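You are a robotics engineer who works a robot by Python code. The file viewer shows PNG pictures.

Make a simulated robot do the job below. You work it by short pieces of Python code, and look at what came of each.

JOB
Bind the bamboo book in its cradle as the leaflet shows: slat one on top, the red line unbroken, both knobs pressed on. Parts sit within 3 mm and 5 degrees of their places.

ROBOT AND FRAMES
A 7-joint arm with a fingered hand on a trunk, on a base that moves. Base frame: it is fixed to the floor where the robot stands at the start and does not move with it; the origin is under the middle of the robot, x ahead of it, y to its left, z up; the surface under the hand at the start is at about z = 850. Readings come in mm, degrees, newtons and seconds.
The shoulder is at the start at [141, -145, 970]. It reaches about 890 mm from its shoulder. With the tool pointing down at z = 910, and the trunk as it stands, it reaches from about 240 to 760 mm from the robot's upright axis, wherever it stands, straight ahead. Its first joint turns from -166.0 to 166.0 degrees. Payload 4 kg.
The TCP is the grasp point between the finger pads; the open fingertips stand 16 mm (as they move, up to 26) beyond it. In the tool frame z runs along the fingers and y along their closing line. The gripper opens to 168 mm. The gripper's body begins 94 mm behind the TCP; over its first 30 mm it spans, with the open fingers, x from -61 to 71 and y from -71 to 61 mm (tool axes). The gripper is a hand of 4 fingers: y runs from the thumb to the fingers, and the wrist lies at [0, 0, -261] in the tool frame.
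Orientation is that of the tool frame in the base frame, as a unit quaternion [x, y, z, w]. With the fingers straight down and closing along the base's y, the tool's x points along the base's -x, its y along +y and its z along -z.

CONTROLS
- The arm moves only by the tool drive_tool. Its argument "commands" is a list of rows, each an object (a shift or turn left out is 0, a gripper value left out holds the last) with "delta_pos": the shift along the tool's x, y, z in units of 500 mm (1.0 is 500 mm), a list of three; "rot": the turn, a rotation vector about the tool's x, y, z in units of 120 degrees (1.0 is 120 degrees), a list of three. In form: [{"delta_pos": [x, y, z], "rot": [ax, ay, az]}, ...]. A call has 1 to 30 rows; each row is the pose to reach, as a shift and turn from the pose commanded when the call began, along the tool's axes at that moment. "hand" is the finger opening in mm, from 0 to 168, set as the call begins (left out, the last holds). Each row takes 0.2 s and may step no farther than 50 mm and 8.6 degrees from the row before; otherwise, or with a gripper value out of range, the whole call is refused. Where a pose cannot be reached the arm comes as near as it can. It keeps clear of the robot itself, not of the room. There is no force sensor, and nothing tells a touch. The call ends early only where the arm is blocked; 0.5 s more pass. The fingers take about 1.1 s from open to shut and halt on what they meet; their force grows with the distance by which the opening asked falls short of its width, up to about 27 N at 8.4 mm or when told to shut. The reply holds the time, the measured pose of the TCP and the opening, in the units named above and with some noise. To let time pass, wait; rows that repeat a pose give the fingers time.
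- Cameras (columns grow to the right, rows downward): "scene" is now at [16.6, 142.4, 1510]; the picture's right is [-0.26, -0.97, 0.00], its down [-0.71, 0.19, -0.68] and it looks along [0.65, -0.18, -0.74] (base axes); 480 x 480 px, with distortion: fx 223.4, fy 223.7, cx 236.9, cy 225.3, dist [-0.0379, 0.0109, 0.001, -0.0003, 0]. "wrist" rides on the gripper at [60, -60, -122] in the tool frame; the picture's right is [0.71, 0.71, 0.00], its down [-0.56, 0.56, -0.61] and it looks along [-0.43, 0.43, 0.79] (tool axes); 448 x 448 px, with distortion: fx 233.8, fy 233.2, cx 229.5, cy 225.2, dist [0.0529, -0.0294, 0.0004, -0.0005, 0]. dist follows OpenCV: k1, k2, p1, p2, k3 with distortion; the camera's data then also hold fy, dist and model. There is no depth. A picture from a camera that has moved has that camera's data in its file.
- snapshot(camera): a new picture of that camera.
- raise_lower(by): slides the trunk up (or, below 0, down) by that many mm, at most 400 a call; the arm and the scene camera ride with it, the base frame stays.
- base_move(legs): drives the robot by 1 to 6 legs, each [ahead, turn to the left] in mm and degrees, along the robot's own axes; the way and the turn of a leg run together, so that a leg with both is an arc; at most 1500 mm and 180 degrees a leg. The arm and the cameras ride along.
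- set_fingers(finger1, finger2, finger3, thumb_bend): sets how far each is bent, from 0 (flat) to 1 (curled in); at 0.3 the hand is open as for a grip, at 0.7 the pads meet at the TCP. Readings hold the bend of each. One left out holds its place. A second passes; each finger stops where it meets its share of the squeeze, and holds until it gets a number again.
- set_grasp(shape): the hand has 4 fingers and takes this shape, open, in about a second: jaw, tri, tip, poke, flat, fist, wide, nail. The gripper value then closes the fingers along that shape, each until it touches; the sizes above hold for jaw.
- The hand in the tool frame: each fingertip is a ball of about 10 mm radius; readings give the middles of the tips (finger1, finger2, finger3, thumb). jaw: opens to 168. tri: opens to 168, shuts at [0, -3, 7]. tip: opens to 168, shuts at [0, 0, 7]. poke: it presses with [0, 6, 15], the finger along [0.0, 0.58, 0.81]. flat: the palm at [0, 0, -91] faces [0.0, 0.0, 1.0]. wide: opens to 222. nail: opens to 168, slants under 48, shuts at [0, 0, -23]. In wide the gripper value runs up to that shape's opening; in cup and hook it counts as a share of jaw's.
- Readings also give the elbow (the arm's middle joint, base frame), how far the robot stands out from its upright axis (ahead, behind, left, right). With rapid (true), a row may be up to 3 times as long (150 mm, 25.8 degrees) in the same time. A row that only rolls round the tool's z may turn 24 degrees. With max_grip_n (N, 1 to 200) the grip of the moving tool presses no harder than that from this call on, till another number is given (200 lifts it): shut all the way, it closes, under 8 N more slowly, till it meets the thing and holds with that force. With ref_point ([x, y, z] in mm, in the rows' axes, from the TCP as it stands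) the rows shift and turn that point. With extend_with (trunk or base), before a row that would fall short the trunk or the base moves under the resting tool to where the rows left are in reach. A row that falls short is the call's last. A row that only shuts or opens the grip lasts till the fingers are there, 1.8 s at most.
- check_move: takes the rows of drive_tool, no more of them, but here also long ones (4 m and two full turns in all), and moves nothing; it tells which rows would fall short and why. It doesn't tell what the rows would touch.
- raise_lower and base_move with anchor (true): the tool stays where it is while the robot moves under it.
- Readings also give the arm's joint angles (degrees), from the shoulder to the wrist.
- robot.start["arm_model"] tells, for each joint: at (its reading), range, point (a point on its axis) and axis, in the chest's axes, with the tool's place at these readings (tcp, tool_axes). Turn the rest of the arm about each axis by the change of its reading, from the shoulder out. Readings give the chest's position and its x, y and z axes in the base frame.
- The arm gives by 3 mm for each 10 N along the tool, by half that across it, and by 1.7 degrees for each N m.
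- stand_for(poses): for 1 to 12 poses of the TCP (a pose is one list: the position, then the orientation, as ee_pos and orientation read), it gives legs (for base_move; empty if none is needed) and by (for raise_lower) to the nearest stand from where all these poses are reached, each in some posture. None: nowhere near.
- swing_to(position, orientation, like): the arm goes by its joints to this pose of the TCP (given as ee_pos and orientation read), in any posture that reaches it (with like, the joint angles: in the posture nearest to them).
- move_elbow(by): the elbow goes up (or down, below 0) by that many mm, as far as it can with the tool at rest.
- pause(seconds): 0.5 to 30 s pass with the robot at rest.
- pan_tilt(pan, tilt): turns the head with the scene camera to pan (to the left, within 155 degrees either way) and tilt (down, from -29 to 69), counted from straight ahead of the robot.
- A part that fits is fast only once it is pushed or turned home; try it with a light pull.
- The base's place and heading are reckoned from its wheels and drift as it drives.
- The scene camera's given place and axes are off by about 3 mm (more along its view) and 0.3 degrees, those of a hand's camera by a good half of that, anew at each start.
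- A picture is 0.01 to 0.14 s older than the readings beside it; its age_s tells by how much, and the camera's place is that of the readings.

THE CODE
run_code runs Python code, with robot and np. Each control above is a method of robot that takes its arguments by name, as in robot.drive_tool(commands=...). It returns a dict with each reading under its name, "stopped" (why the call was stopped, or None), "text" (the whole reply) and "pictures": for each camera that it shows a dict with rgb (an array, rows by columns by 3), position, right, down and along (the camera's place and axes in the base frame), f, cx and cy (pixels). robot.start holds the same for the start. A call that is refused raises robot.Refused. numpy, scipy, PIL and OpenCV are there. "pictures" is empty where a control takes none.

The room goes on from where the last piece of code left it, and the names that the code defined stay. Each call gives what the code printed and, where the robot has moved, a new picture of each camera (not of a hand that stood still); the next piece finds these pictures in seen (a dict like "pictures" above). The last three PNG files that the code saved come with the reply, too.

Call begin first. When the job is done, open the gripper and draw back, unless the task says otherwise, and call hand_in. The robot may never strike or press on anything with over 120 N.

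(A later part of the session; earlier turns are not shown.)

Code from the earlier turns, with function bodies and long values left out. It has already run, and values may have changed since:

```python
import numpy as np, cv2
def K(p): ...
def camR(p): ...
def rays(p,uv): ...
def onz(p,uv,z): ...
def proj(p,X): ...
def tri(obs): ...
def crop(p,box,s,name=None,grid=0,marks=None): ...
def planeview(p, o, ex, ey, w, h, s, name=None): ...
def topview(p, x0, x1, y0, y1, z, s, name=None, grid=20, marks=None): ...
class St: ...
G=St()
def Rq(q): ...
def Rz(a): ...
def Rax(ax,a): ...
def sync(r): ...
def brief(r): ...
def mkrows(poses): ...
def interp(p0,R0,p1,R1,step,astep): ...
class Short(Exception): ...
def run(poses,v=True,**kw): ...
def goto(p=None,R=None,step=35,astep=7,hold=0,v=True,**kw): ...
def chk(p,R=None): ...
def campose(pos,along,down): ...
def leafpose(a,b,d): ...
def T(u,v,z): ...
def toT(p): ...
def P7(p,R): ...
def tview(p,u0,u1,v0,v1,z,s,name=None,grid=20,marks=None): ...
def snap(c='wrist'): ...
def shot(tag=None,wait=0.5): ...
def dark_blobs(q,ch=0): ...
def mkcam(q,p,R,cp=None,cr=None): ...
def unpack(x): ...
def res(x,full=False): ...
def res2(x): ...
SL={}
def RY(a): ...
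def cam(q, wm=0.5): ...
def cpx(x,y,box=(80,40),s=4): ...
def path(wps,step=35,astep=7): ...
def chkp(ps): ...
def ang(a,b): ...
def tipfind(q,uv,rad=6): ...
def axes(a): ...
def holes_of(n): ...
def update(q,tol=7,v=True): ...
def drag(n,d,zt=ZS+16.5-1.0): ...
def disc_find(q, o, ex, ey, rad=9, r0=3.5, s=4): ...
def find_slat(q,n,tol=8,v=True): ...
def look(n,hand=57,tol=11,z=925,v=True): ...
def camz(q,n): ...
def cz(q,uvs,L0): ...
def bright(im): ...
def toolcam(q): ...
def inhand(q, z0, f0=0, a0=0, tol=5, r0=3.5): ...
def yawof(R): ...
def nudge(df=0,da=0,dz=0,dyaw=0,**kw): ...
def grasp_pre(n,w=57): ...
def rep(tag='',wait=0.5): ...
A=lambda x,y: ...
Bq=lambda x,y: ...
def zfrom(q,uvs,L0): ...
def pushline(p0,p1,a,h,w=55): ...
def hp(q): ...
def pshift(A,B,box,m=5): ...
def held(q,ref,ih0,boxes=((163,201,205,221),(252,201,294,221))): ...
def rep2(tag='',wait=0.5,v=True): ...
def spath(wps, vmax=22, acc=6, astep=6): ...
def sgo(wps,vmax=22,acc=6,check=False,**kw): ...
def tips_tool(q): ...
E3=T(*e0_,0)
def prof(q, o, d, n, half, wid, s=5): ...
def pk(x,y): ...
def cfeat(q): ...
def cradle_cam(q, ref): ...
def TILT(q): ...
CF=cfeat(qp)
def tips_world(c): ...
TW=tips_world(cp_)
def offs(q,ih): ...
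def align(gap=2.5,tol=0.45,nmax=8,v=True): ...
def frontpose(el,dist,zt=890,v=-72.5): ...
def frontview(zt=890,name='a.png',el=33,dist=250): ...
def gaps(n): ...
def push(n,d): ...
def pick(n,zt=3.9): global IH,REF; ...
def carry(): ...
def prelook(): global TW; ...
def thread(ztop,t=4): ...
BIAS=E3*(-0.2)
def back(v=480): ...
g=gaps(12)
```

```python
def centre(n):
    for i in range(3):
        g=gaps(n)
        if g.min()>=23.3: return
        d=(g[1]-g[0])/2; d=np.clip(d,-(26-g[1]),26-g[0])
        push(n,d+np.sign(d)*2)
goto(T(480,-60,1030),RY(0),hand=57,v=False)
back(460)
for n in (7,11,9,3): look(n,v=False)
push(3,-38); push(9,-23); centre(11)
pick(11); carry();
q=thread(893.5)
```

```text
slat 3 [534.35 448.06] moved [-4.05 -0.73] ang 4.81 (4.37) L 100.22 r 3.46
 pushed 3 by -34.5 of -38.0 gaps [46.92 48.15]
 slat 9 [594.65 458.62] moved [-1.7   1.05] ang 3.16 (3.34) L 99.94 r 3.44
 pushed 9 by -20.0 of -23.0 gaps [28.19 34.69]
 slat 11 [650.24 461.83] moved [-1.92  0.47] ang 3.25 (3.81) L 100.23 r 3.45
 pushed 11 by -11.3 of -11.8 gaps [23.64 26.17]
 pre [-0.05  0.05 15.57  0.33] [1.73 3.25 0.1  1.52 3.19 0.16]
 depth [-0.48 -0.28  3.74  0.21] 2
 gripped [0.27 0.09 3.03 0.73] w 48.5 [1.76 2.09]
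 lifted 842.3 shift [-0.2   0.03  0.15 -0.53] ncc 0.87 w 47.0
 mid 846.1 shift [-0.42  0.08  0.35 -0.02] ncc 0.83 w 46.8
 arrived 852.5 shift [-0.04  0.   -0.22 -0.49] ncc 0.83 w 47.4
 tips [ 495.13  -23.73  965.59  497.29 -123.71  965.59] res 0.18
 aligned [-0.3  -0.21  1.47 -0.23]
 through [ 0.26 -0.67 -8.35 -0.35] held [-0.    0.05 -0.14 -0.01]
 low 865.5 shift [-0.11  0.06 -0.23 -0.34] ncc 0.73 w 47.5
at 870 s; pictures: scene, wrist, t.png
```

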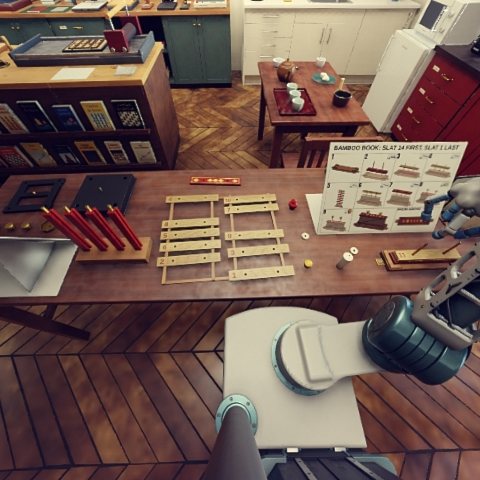

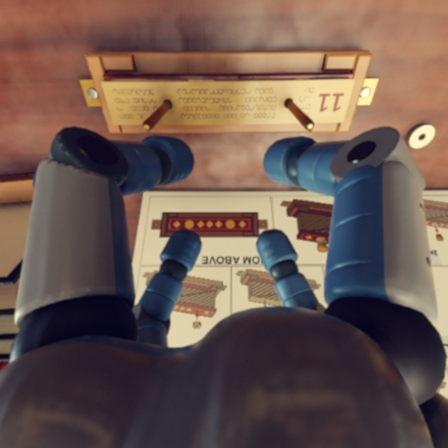

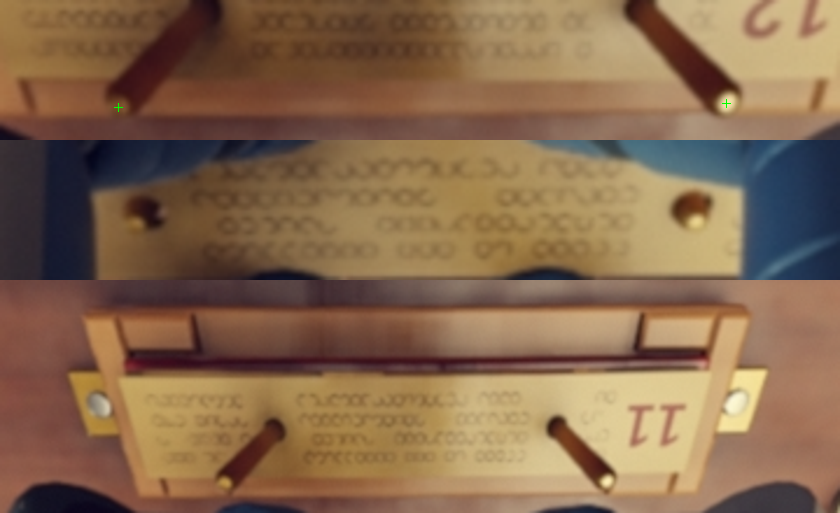

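```python
back(460)
for n in (7,10): look(n,v=False)
push(10,17.5); print(gaps(10))
pick(10); carry();
q=thread(897.5)
```

```text
slat 10 [774.89 467.73] moved [ 4.6  -0.23] ang 5.42 (4.49) L 100.36 r 3.48
 pushed 10 by 18.6 of 17.5 gaps [33.74 99.  ]
[33.74 99.  ]
 pre [-1.54  0.54 15.    0.37] [1.56 3.28 0.12 1.44 3.22 0.17]
 pre [-0.66  0.42 14.82 -0.14] [1.73 3.33 0.05 1.68 3.23 0.19]
 pre [ 0.11  0.26 14.55 -0.19] [1.78 3.38 0.06 1.97 3.3  0.1 ]
 depth [-0.15  0.06  4.02 -0.2 ] 3
 gripped [0.25 0.36 3.25 0.52] w 47.2 [1.87 1.86]
 lifted 900.1 shift [-0.02 -0.04 -0.05 -0.04] ncc 0.99 w 47.8
 mid 904.8 shift [ 0.08  0.03 -0.28 -0.23] ncc 0.93 w 48.0
 arrived 911.2 shift [ 0.16 -0.09 -0.51 -0.16] ncc 0.88 w 48.4
 tips [ 495.1   -23.66  965.29  497.1  -123.64  965.29] res 0.06
 aligned [0.21 0.39 3.28 0.  ]
 through [ 0.15  0.2  -7.09  0.02] held [ 0.11 -0.04 -0.5  -0.34]
 low 924.0 shift [ 0.02  0.03 -0.2  -0.21] ncc 0.78 w 47.2
at 928 s; pictures: scene, wrist, t.png
```

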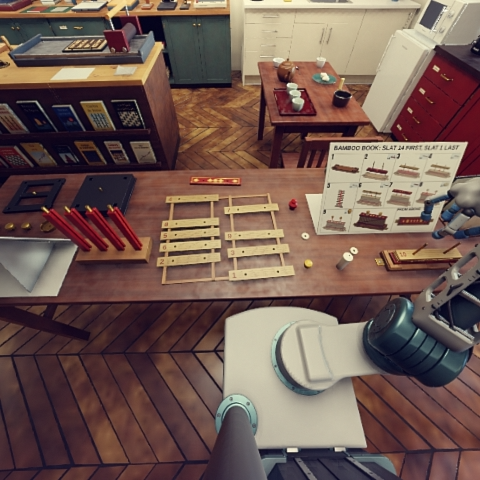

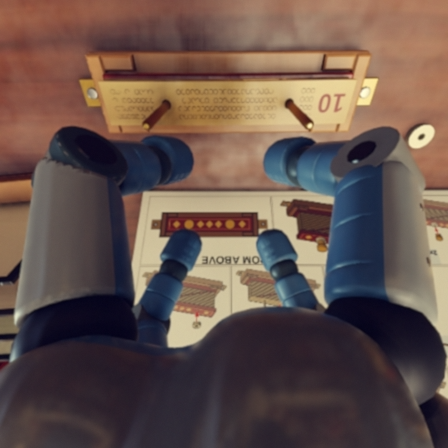

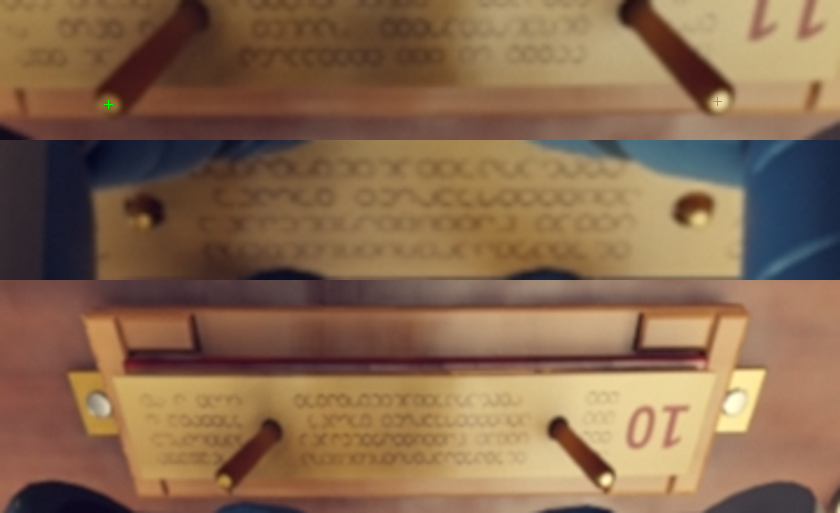

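```python
def getlook(n,**k):
    q,ok=look(n,**k)
    if not ok: raise Exception('slat %d not found'%n)
    return q
back(460)
getlook(3,v=False); q9=getlook(9); print(gaps(9))
pick(9); carry();
q=thread(901.5)
```

```text
slat 9 [594.64 458.21] moved [-0.01 -0.41] ang 3.06 (3.16) L 99.84 r 3.39
[28.41 81.57]
 pre [-0.3  -0.   15.71 -0.11] [1.57 3.3  0.11 1.65 3.17 0.17]
 depth [-0.02 -0.02  3.82 -0.12] 1
 gripped [-0.09  0.32  3.    0.1 ] w 49.0 [1.51 1.75]
 lifted 946.4 shift [ 0.01 -0.01 -0.07 -0.02] ncc 0.99 w 49.0
 mid 950.1 shift [-0.19  0.04  0.06 -0.24] ncc 0.86 w 48.4
 arrived 956.5 shift [-0.06  0.01  0.01 -0.22] ncc 0.91 w 48.5
 tips [ 495.38  -23.42  965.08  497.34 -123.41  965.08] res 0.09
 aligned [ 0.03  0.08  2.86 -0.03]
 through [ 0.48  0.18 -7.35 -0.05] held [-0.01  0.02 -0.03 -0.34]
 low 969.3 shift [ 0.02 -0.04 -0.04 -0.46] ncc 0.85 w 48.3
at 974 s; pictures: scene, wrist, t.png
```

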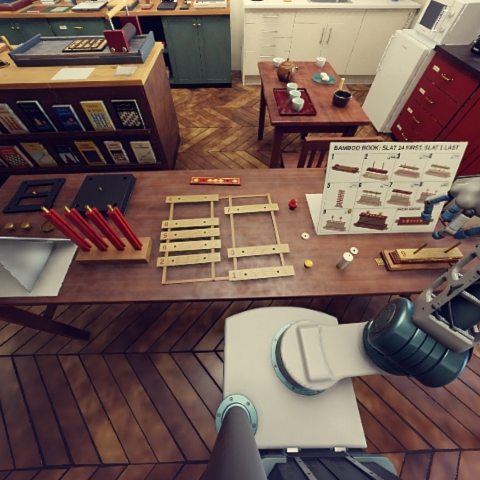

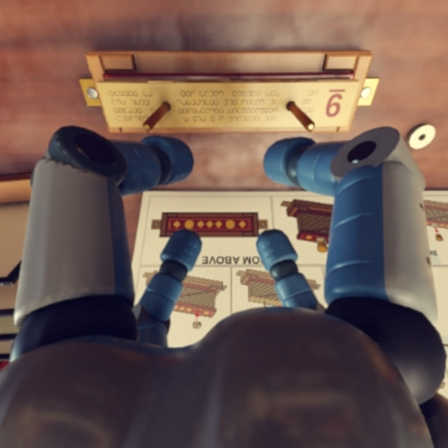

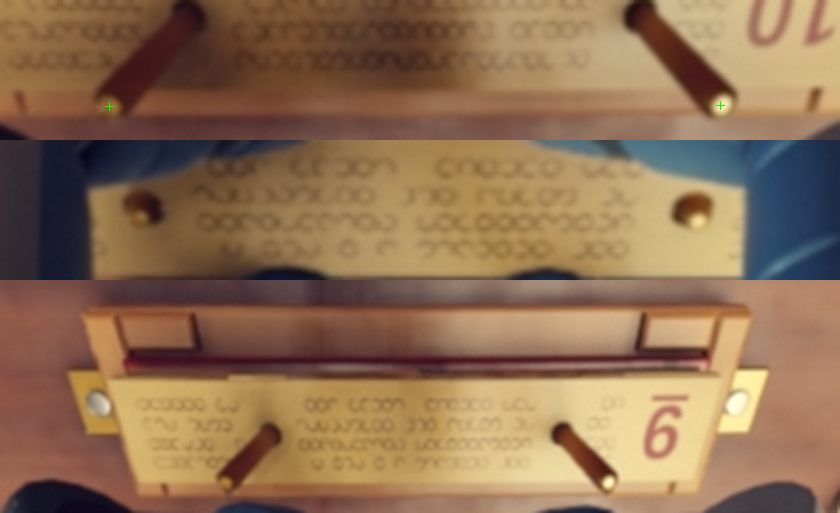

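```python
TWM=np.array([T(495.1,-23.6,965.35),T(497.15,-123.6,965.35)])
def prelook():
    global TW
    q,d=rep2(v=False); c=cradle_cam(q,CF); W_=tips_world(c); t=toT(W_); print(' tips',t.ravel(),'res %.2f'%c['fres'])
    if np.abs(W_-TWM).max()>1.5 or c['fres']>0.6:
        crop(q,(110,100,350,160),5,'a.png',marks=proj(c,W_)); raise Exception('tips odd')
    TW=(W_+TWM)/2+BIAS
    return q,d
back(600)
getlook(5,v=False); getlook(8)
push(8,20)
pick(8); carry();
q=thread(905.5)
```

```text
slat 8 [646.33 682.22] moved [-0.47  1.04] ang 3.38 (3.32) L 100.26 r 3.40
 slat 8 [665.05 682.26] moved [ 2.74 -0.9 ] ang 4.16 (3.38) L 100.40 r 3.38
 pushed 8 by 18.7 of 20.0 gaps [32.31 63.29]
 pre [-0.54  0.41 13.93  0.23] [1.67 3.4  0.08 2.08 3.23 0.14]
 depth [-0.93  0.69  4.06  0.14] 2
 gripped [0.19 1.41 3.35 0.07] w 47.0 [1.59 1.92]
 lifted 1001.4 shift [-0.02  0.01 -0.02 -0.09] ncc 0.99 w 46.7
 mid 1006.6 shift [ 0.09  0.06 -0.25 -0.08] ncc 0.93 w 47.4
 arrived 1013.2 shift [ 0.15  0.05 -0.28 -0.18] ncc 0.82 w 47.9
 tips [ 495.32  -23.65  964.82  497.16 -123.63  964.82] res 0.05
 aligned [-0.09 -0.01  2.91  0.07]
 through [-0.02  0.31 -7.9   0.07] held [ 0.15  0.12 -0.16 -0.17]
 low 1025.6 shift [ 0.18  0.11 -0.16 -0.22] ncc 0.81 w 47.4
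at 1030 s; pictures: scene, wrist, t.png
```

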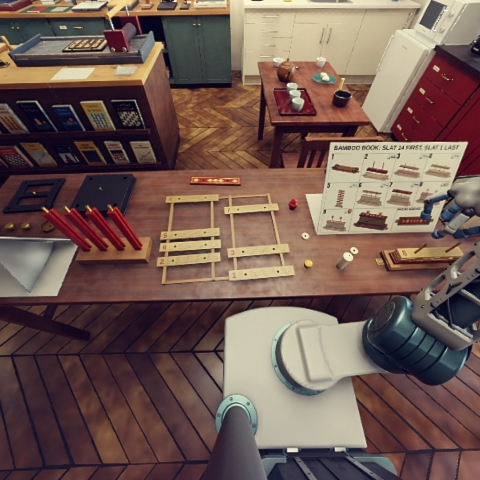

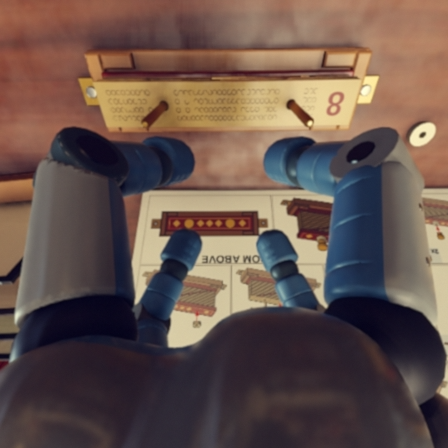

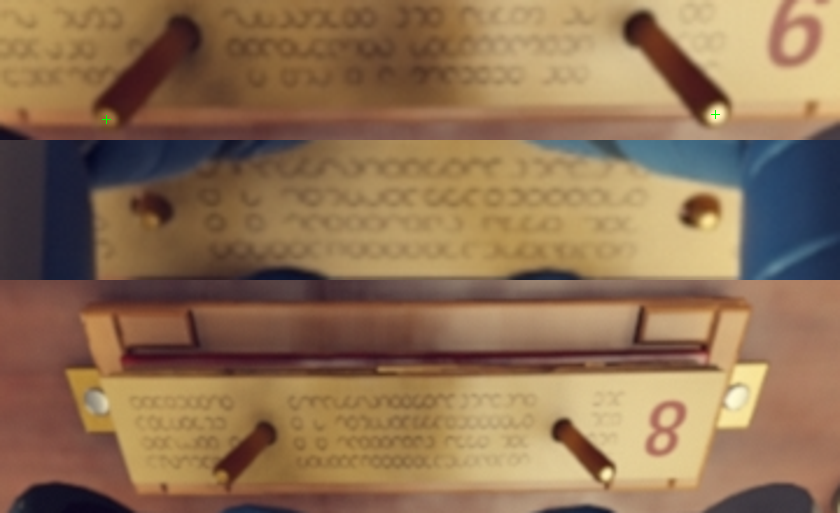

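```python
BIAS=E3*0.05
back(460)
getlook(7)
pick(7); carry();
q=thread(909.5)
goto(T(480,-72,1010),RY(1),hand=168,v=False)
q=frontview(905)
```

```text
slat 7 [709.05 462.85] moved [0.08 0.13] ang 4.73 (4.64) L 99.69 r 3.38
 pre [-0.59  0.92 15.21 -0.37] [1.88 3.3  0.05 2.04 3.18 0.17]
 pre [-0.71 -0.08 15.17  0.21] [1.92 3.3  0.07 2.02 3.21 0.15]
 pre [ 0.21  0.75 15.99  0.05] [1.88 3.28 0.05 2.24 3.21 0.1 ]
 depth [ 0.06 -0.49  3.95  0.09] 1
 gripped [ 0.01 -0.56  3.2   0.24] w 49.5 [1.94 2.09]
 lifted 1049.0 shift [ 0.01  0.   -0.02  0.  ] ncc 0.99 w 49.5
 mid 1052.9 shift [-0.07  0.03  0.14 -0.15] ncc 0.93 w 48.3
 arrived 1059.3 shift [ 0.28  0.02 -0.32 -0.27] ncc 0.84 w 49.4
 tips [ 495.16  -23.96  965.63  497.08 -123.94  965.63] res 0.12
 aligned [-0.02 -0.36  3.22  0.24]
 through [-0.61 -0.77 -7.57  0.13] held [ 0.13 -0.03 -0.2  -0.04]
 low 1075.3 shift [ 0.12  0.02 -0.24 -0.05] ncc 0.84 w 49.7
every row is in reach
at 1084 s; pictures: scene, wrist, t.png, a.png
```

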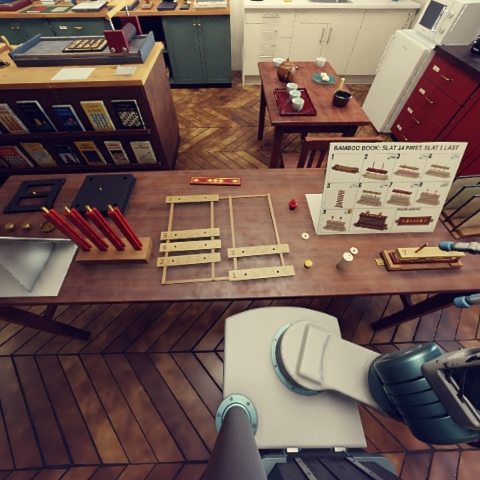

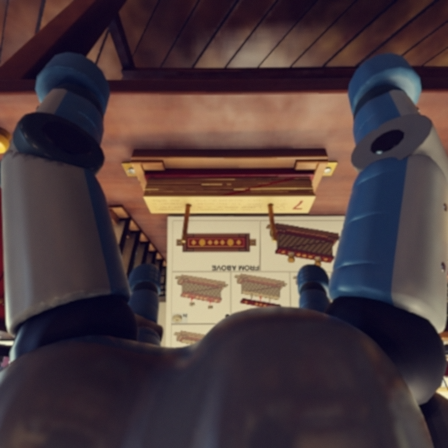

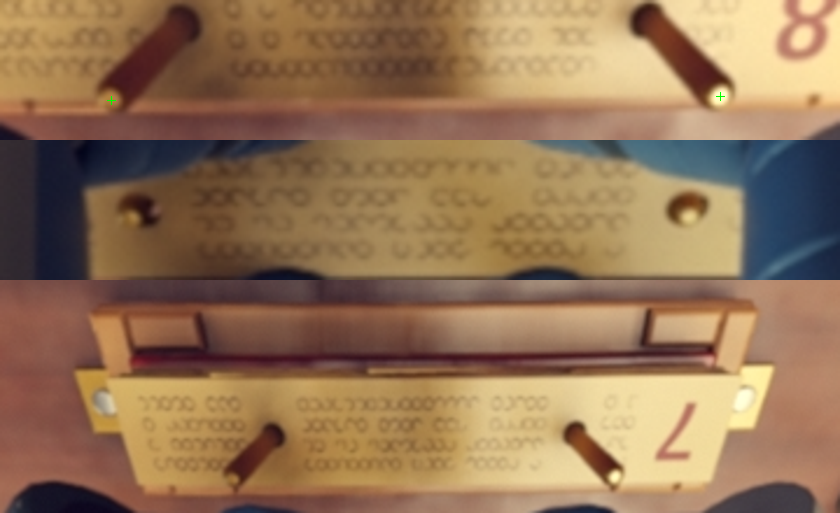

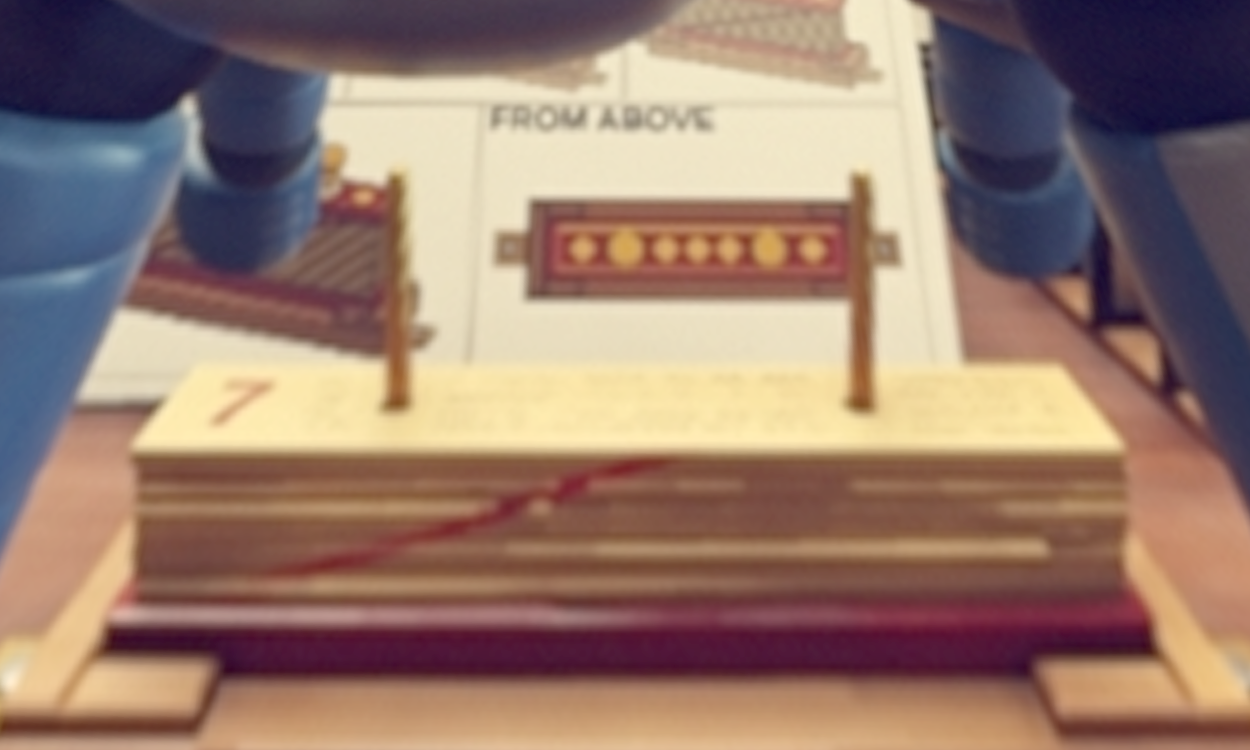

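```python
goto(T(480,-60,1030),RY(0),hand=57,v=False)
back(600)
for n in (5,6,2): getlook(n)
push(2,-18); push(5,22); getlook(6); print(gaps(6))
pick(6); carry();
q=thread(913.3)
```

```text
slat 5 [599.59 677.02] moved [-1.19 -0.54] ang 4.51 (4.44) L 99.87 r 3.41
 slat 6 [553.18 670.92] moved [-0.62 -0.06] ang 3.70 (3.69) L 99.61 r 3.36
 slat 2 [503.18 670.47] moved [0.28 0.47] ang 4.77 (4.60) L 100.03 r 3.44
 slat 2 [483.83 669.58] moved [-5.    0.31] ang 5.05 (4.77) L 100.19 r 3.45
 pushed 2 by -19.4 of -18.0 gaps [99.   36.65]
 slat 5 [620.69 678.31] moved [ 3.55 -0.09] ang 3.49 (4.51) L 99.78 r 3.37
 pushed 5 by 21.1 of 22.0 gaps [ 35.75 108.1 ]
 slat 6 [553.22 671.29] moved [0.05 0.37] ang 3.92 (3.70) L 99.75 r 3.39
[36.74 35.56]
 pre [-2.15  0.13 14.63  0.05] [1.38 3.26 0.17 1.2  3.2  0.14]
 pre [-0.47 -0.1  14.35  0.15] [1.53 3.41 0.05 1.89 3.28 0.12]
 depth [-0.55 -0.61  4.15  0.09] 5
 gripped [-0.49 -0.18  3.32 -0.43] w 48.8 [1.51 1.5 ]
 lifted 1128.8 shift [-0.01 -0.01 -0.03  0.08] ncc 0.98 w 49.0
 mid 1134.0 shift [0.04 0.01 0.1  0.09] ncc 0.95 w 48.4
 arrived 1140.4 shift [ 0.24 -0.05  0.01 -0.07] ncc 0.80 w 48.4
 tips [ 495.17  -23.59  964.99  496.93 -123.57  964.99] res 0.20
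 aligned [-0.44  0.09  2.24 -0.06]
 through [-0.04  0.55 -7.28 -0.07] held [ 0.4   0.04 -0.28 -0.04]
 low 1158.8 shift [ 0.46  0.   -0.5   0.01] ncc 0.80 w 48.7
at 1163 s; pictures: scene, wrist, t.png
```

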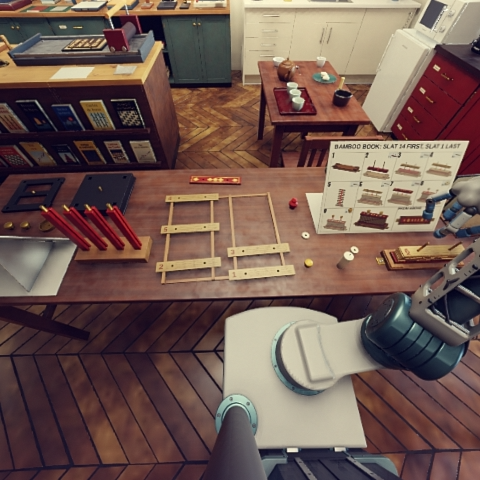

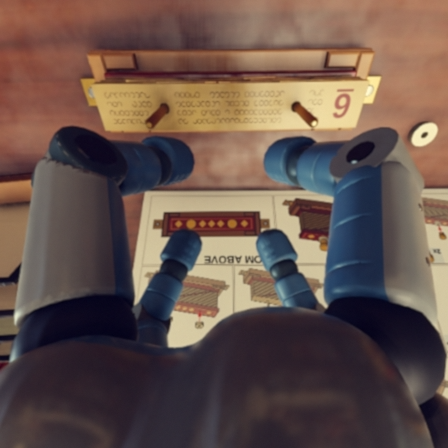

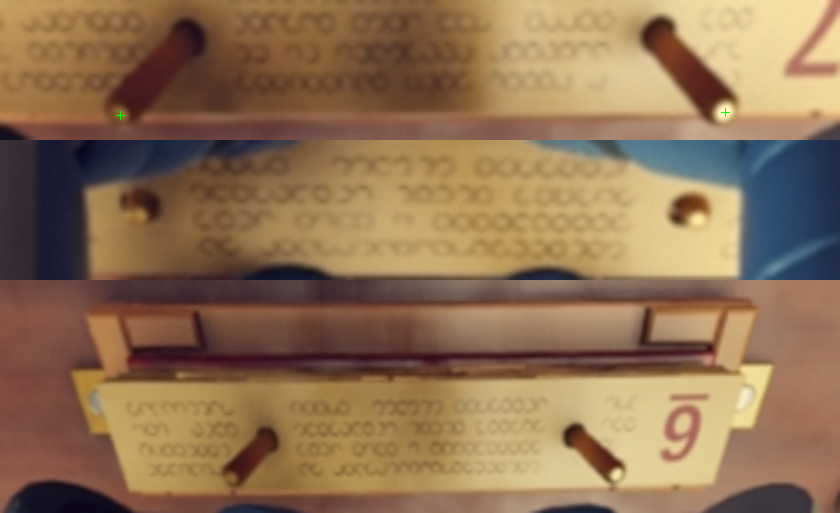

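```python
back(600)
getlook(5)
pick(5); carry();
q=thread(917.3)
```

```text
slat 5 [620.14 678.69] moved [-0.54  0.38] ang 3.45 (3.49) L 100.16 r 3.40
 pre [-0.38  0.6  14.35  0.11] [1.52 3.43 0.1  1.92 3.25 0.13]
 depth [-0.64  0.04  4.14 -0.01] 3
 gripped [0.22 0.25 3.31 0.16] w 47.5 [1.5  1.74]
 lifted 1182.1 shift [ 0.   -0.    0.01 -0.03] ncc 0.99 w 47.5
 mid 1186.8 shift [ 0.01 -0.   -0.07 -0.03] ncc 0.96 w 47.3
 arrived 1193.2 shift [-0.07 -0.14 -0.07 -0.46] ncc 0.81 w 46.7
 tips [ 494.48  -24.57  968.01  496.8  -124.55  968.01] res 0.22
Traceback (most recent call last):
  File "code86", line 5, in <module>
    q=thread(917.3)
  File "code75", line 12, in thread
    q,d=prelook(); ims=[np.array(crop(q,(110,105,350,145),3.5,marks=proj(cradle_cam(q,CF),TW)))]
        ~~~~~~~^^
  File "code83", line 7, in prelook
    crop(q,(110,100,350,160),5,'a.png',marks=proj(c,W_)); raise Exception('tips odd')
                                                          ^^^^^^^^^^^^^^^^^^^^^^^^^^^
Exception: tips odd
at 1194 s; pictures: scene, wrist, a.png
```

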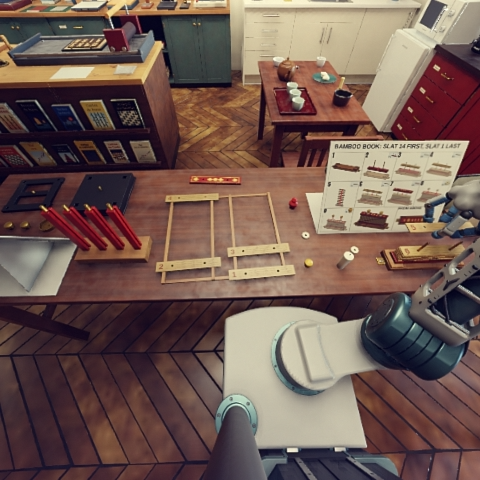

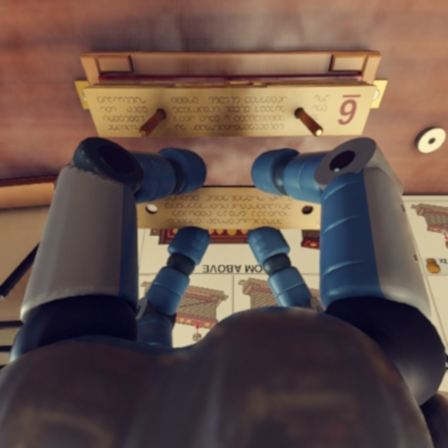

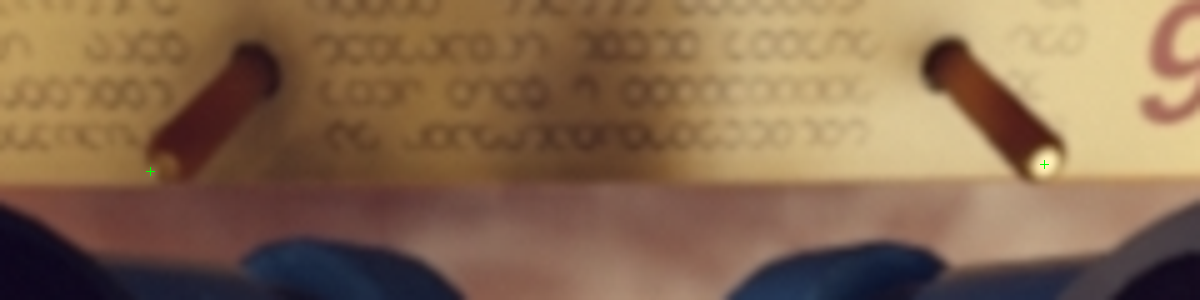

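```python
def prelook():
    global TW
    q,d=rep2(v=False); c=cradle_cam(q,CF)
    uv=tipfind(c,proj(c,TWM[0]),2)[0]; dl=onz(c,uv,TWM[0][2])-TWM[0]; print(' left tip off by',toT(dl),'res %.2f'%c['fres'])
    if np.abs(dl).max()>1.2 or c['fres']>0.6:
        crop(q,(110,100,350,160),5,'a.png',marks=proj(c,TWM)); raise Exception('tips odd')
    TW=TWM+dl*0.5+BIAS
    return q,d
q=thread(917.3)
```

```text
left tip off by [0.15 0.02 0.  ] res 0.22
 aligned [-0.33 -0.3   2.96 -0.02]
 through [-0.05  0.22 -7.25  0.1 ] held [ 0.19 -0.09 -0.26 -0.41]
 low 1206.8 shift [ 0.13 -0.17 -0.1  -0.28] ncc 0.81 w 47.0
at 1211 s; pictures: scene, wrist, t.png
```

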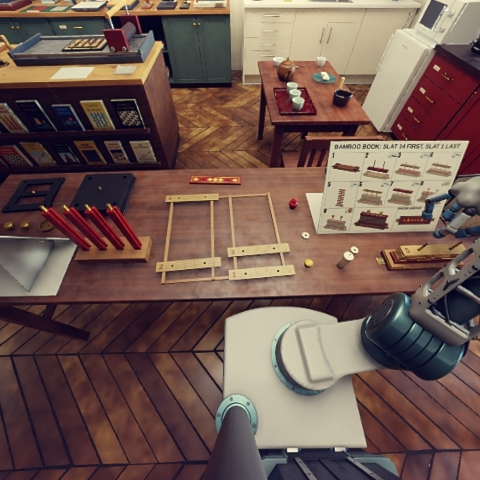

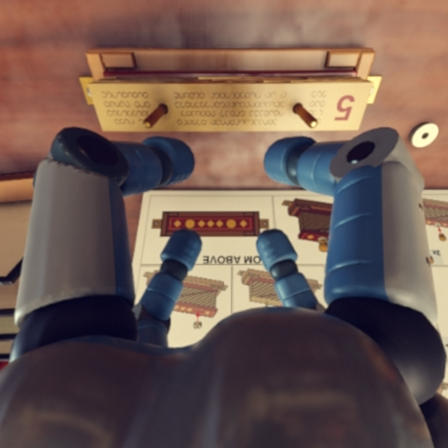

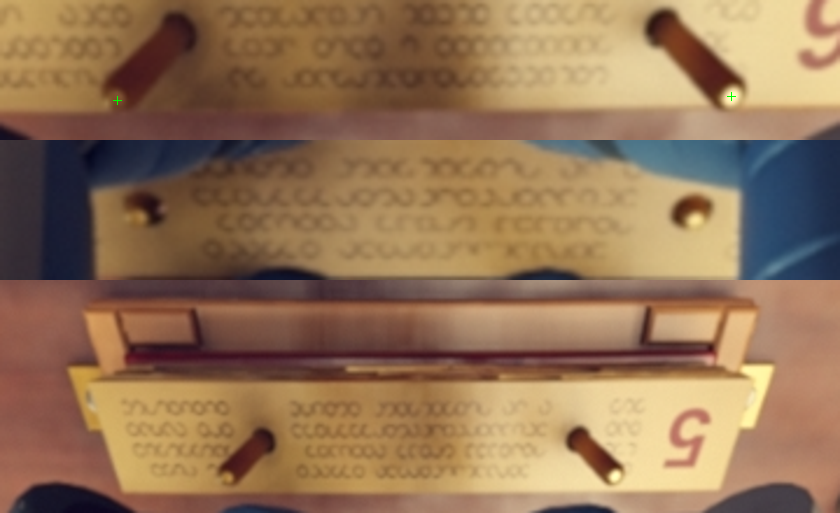

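```python
back(600)
getlook(4)
pick(4); carry();
q=thread(921.2)
```

```text
slat 4 [760.98 687.  ] moved [-0.03  0.35] ang 2.46 (2.51) L 100.33 r 3.48
 pre [-0.89  0.5  14.73 -0.31] [1.44 3.45 0.09 1.61 3.17 0.22]
 pre [-0.13  0.37 14.42  0.09] [1.54 3.46 0.1  1.97 3.3  0.11]
 depth [ 0.49  0.5   4.12 -0.01] 3
 gripped [0.45 1.18 3.71 0.55] w 47.8 [1.51 1.66]
 lifted 1231.6 shift [-0.   -0.   -0.03 -0.08] ncc 0.99 w 47.8
 mid 1237.4 shift [ 0.08  0.04 -0.15 -0.05] ncc 0.93 w 47.8
 arrived 1243.8 shift [ 0.15  0.01 -0.09 -0.17] ncc 0.85 w 47.7
 left tip off by [ 0.19 -0.01  0.  ] res 0.15
 aligned [0.16 0.37 2.16 0.14]
 through [ 0.16 -0.67 -7.21  0.03] held [ 0.14 -0.06 -0.15 -0.04]
 low 1258.2 shift [ 0.17  0.12 -0.23 -0.19] ncc 0.74 w 48.5
at 1262 s; pictures: scene, wrist, t.png
```

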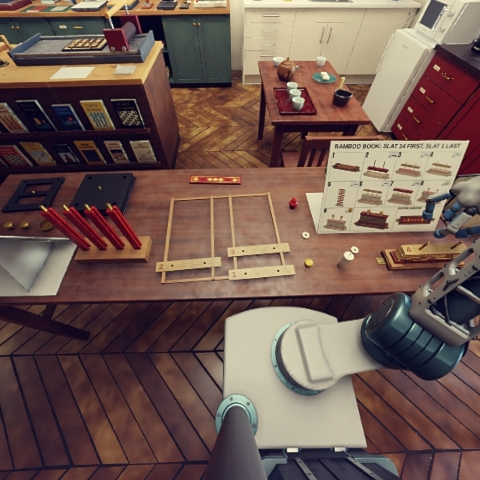

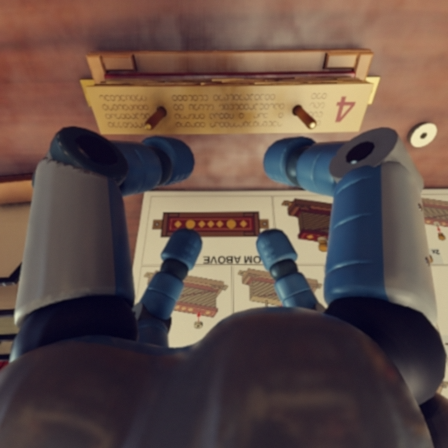

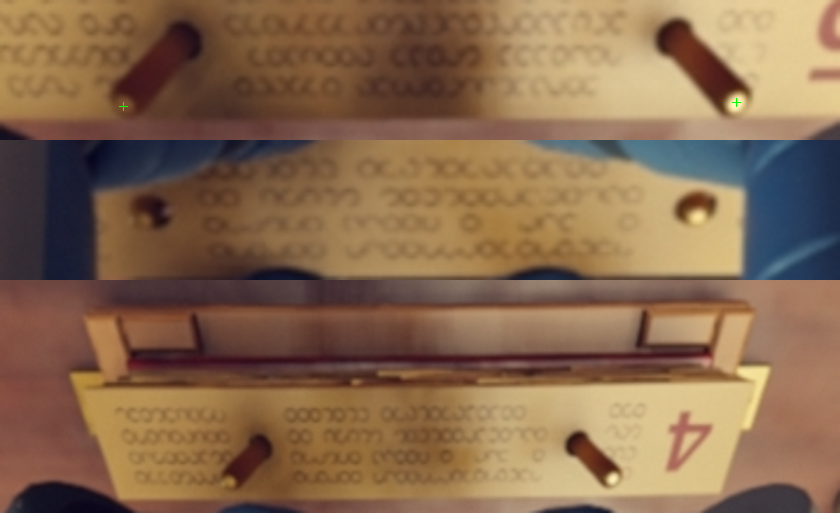

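```python
back(460)
getlook(3); print(gaps(3))
pick(3); carry();
q=thread(925.2)
```

```text
slat 3 [533.52 448.46] moved [-0.53  0.71] ang 4.83 (4.87) L 100.15 r 3.43
[46.11 99.  ]
 pre [-0.07  1.64 14.08 -0.05] [1.69 3.32 0.09 2.09 3.36 0.06]
 pre [-0.19 -0.38 14.17  0.02] [1.83 3.36 0.07 1.98 3.29 0.1 ]
 depth [ 0.53 -0.85  4.19  0.01] 5
 gripped [ 0.19 -1.42  3.32  0.01] w 49.7 [1.61 1.79]
 lifted 1283.3 shift [ 0.02  0.01 -0.02 -0.01] ncc 0.99 w 49.7
 mid 1287.3 shift [-0.15 -0.    0.11 -0.43] ncc 0.85 w 49.0
 arrived 1293.7 shift [-0.2   0.02  0.2  -0.55] ncc 0.84 w 48.8
 left tip off by [0.11 0.39 0.  ] res 0.22
 aligned [ 0.11  0.17  2.   -0.07]
 through [ 0.13  0.12 -8.56  0.15] held [-0.09 -0.04  0.02 -0.5 ]
 low 1304.5 shift [-0.07 -0.01  0.07 -0.59] ncc 0.80 w 49.1
at 1309 s; pictures: scene, wrist, t.png
```

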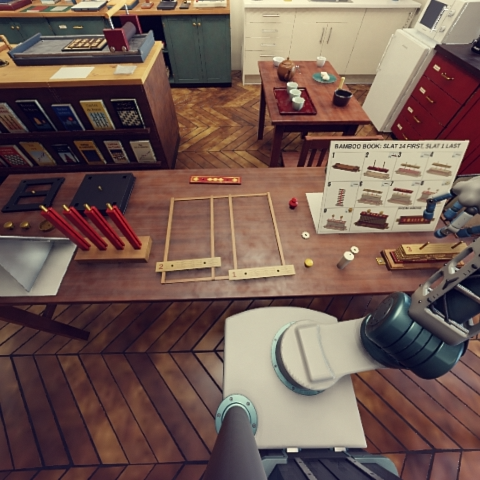

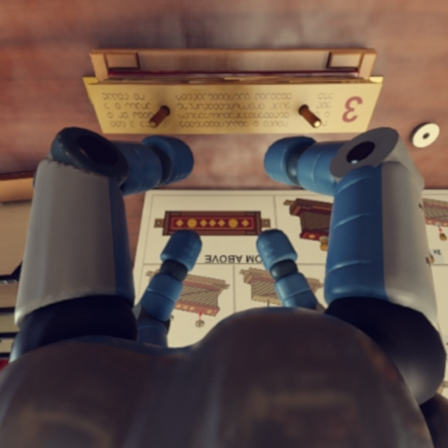

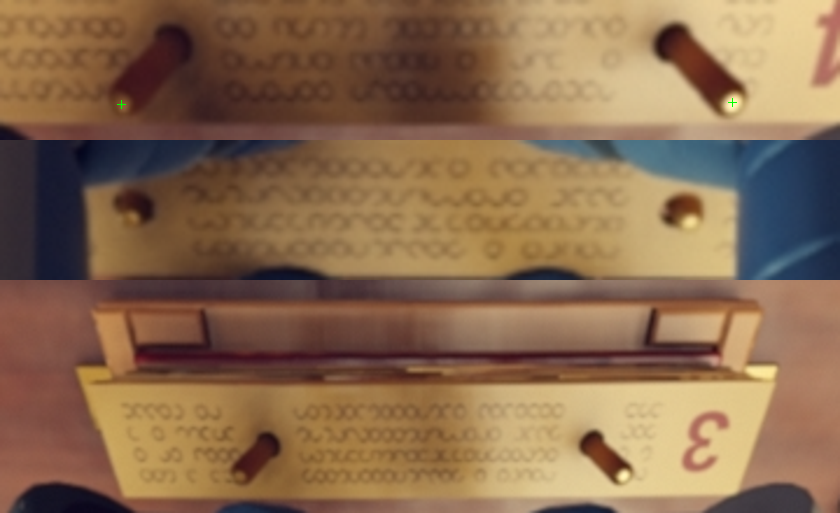

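```python
back(600)
getlook(2)
pick(2); carry();
q=thread(929.2)
```

```text
slat 2 [484.08 668.28] moved [ 0.25 -1.3 ] ang 5.08 (5.05) L 99.96 r 3.40
 pre [-0.69  1.18 15.11  0.36] [1.49 3.33 0.09 1.91 3.29 0.17]
 pre [ 0.    0.1  14.79 -0.06] [1.51 3.44 0.09 1.9  3.3  0.14]
 depth [ 0.03  0.26  3.57 -0.2 ] 1
 gripped [0.2  0.47 2.47 0.27] w 47.6 [1.46 1.8 ]
 lifted 1326.8 shift [-0.02 -0.02 -0.01 -0.02] ncc 0.99 w 47.6
 mid 1332.3 shift [-0.14  0.01  0.02 -0.22] ncc 0.84 w 46.7
 arrived 1338.7 shift [ 0.22  0.04 -0.32 -0.5 ] ncc 0.77 w 47.6
 left tip off by [-0.05  0.72  0.  ] res 0.15
 aligned [ 0.26 -0.13  2.61  0.11]
 through [ 0.07 -0.4  -8.12  0.05] held [-0.06  0.13 -0.04 -0.27]
 low 1349.6 shift [-0.13  0.17  0.08 -0.11] ncc 0.75 w 46.7
at 1354 s; pictures: scene, wrist, t.png
```

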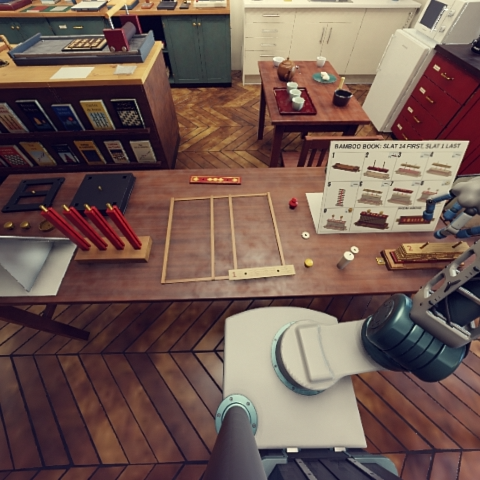

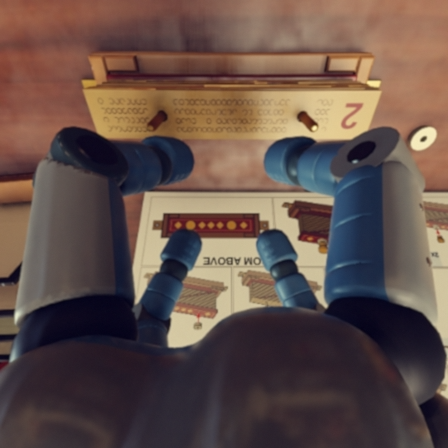

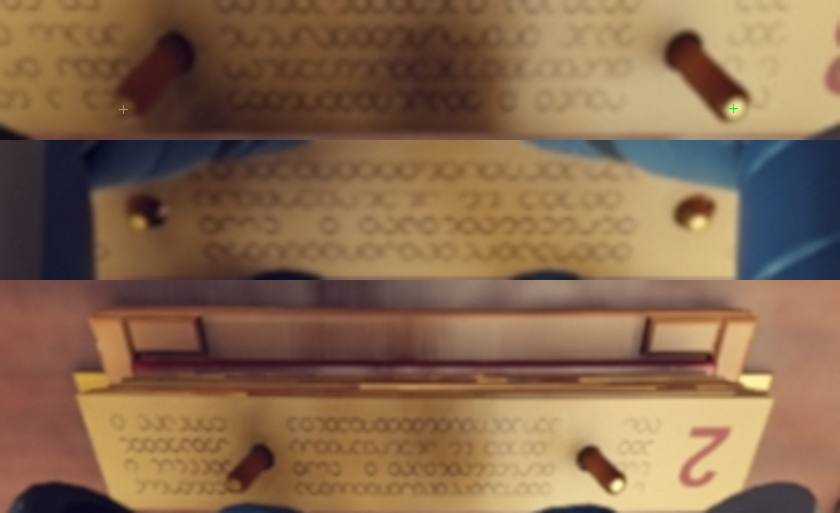

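```python
back(460)
sgo([(T(560,450,930),RY(4))],vmax=20)
getlook(1)
c,a=SL[1]; print(chkp(spath([(T(*c,900),RY(a)),(T(*c,868),RY(a))],15)))
sgo([(T(*c,905),RY(a))],vmax=10,acc=4)
pick(1); print(G.r['joint angles']); carry();
q=thread(933.2)
goto(T(480,-72,1015),RY(1),hand=168,v=False)
q=frontview(915,dist=260)
```

```text
slat 1 [455.74 443.7 ] moved [0.23 0.39] ang 4.65 (4.70) L 100.33 r 3.39
every row is in reach
 pre [ 0.05  1.47 14.77 -0.03] [1.5  3.26 0.1  1.8  3.37 0.06]
 pre [-0.12 -0.53 14.7   0.05] [1.68 3.33 0.12 1.84 3.3  0.1 ]
 depth [-0.46 -0.99  4.01  0.09] 0
 gripped [ 0.04 -0.23  3.26 -0.2 ] w 47.3 [1.58 1.1 ]
 lifted 1373.0 shift [ 0.02  0.01  0.04 -0.  ] ncc 0.99 w 47.3
[51.2, -112.6, -6.7, 137.4, 0.1, 49.2, 11.4]
 mid 1377.6 shift [0.04 0.18 0.07 0.02] ncc 0.94 w 47.3
 arrived 1384.0 shift [ 0.21  0.13  0.07 -0.03] ncc 0.86 w 47.4
 left tip off by [0.01 0.43 0.  ] res 0.15
 aligned [ 0.17 -0.3   2.35  0.02]
 through [ 0.07 -0.83 -7.66  0.29] held [ 0.22  0.23  0.01 -0.19]
 low 1398.2 shift [ 0.28  0.29 -0.21 -0.26] ncc 0.82 w 47.5
every row is in reach
at 1407 s; pictures: scene, wrist, t.png, a.png
```

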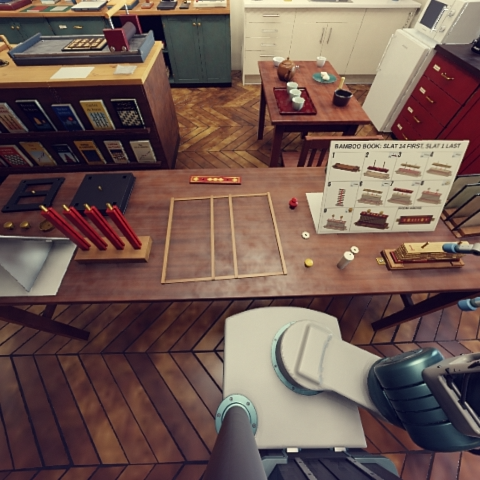

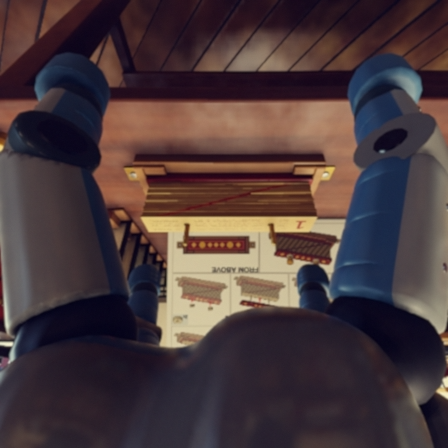

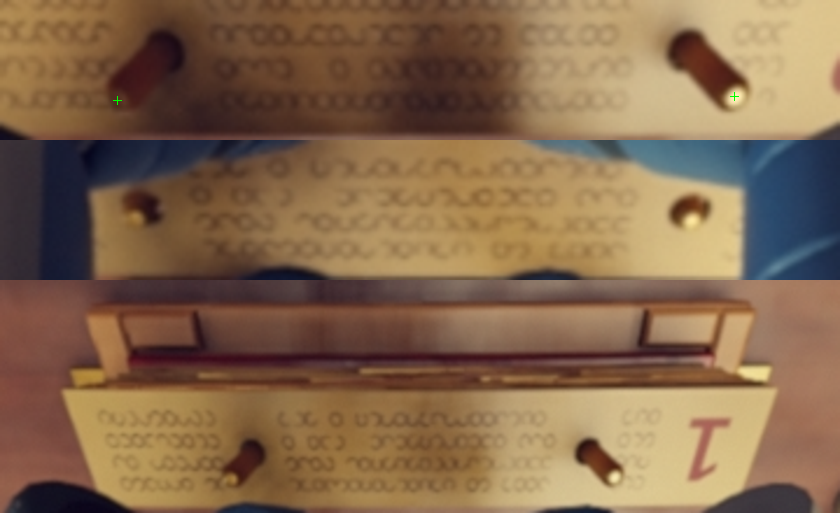

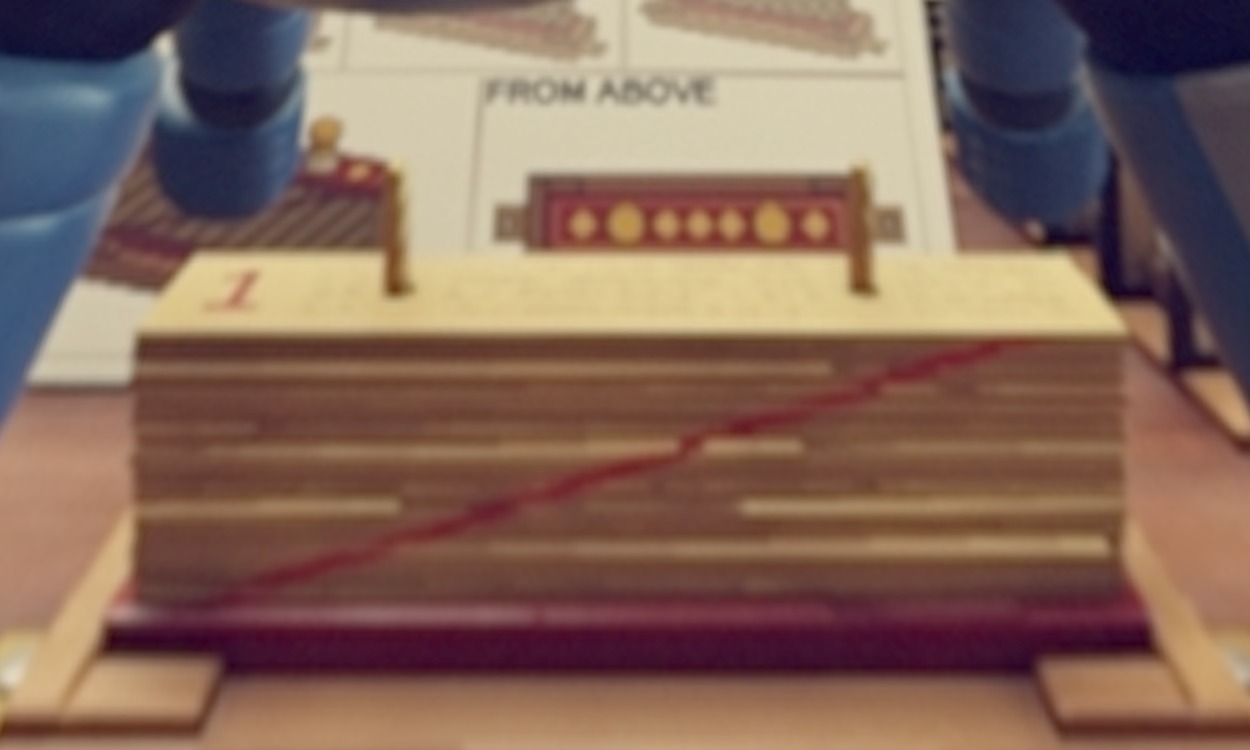

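```python
goto(T(480,-60,1040),RY(0),hand=57,v=False)
back(560)
print(chkp(spath([(T(900,606,930),RY(-2))],30)))
print(chkp(spath([(T(858,606,930),RY(-2)),(T(858,606,866),RY(-2))],30)))
sgo([(T(820,606,930),RY(-2))],vmax=30,hand=130); qa=cam(shot())
sgo([(T(885,606,925),RY(-2))],vmax=30,check=True); qb=cam(shot())
crop(qa,(90,130,370,270),4.5,'a.png',grid=20);crop(qb,(40,50,420,190),3.5,'b.png',grid=20);
```

```text
would fall short: row 12, 13 (row 12: the arm can't take that pose from this posture; short by 6.0 mm and 0.0 degrees; the last pose is in reach with the trunk moved by 50.0 mm; with extend_with the robot looks for a place from which the rows are in reach)
every row is in reach
at 1418 s; pictures: scene, wrist, a.png, b.png
```

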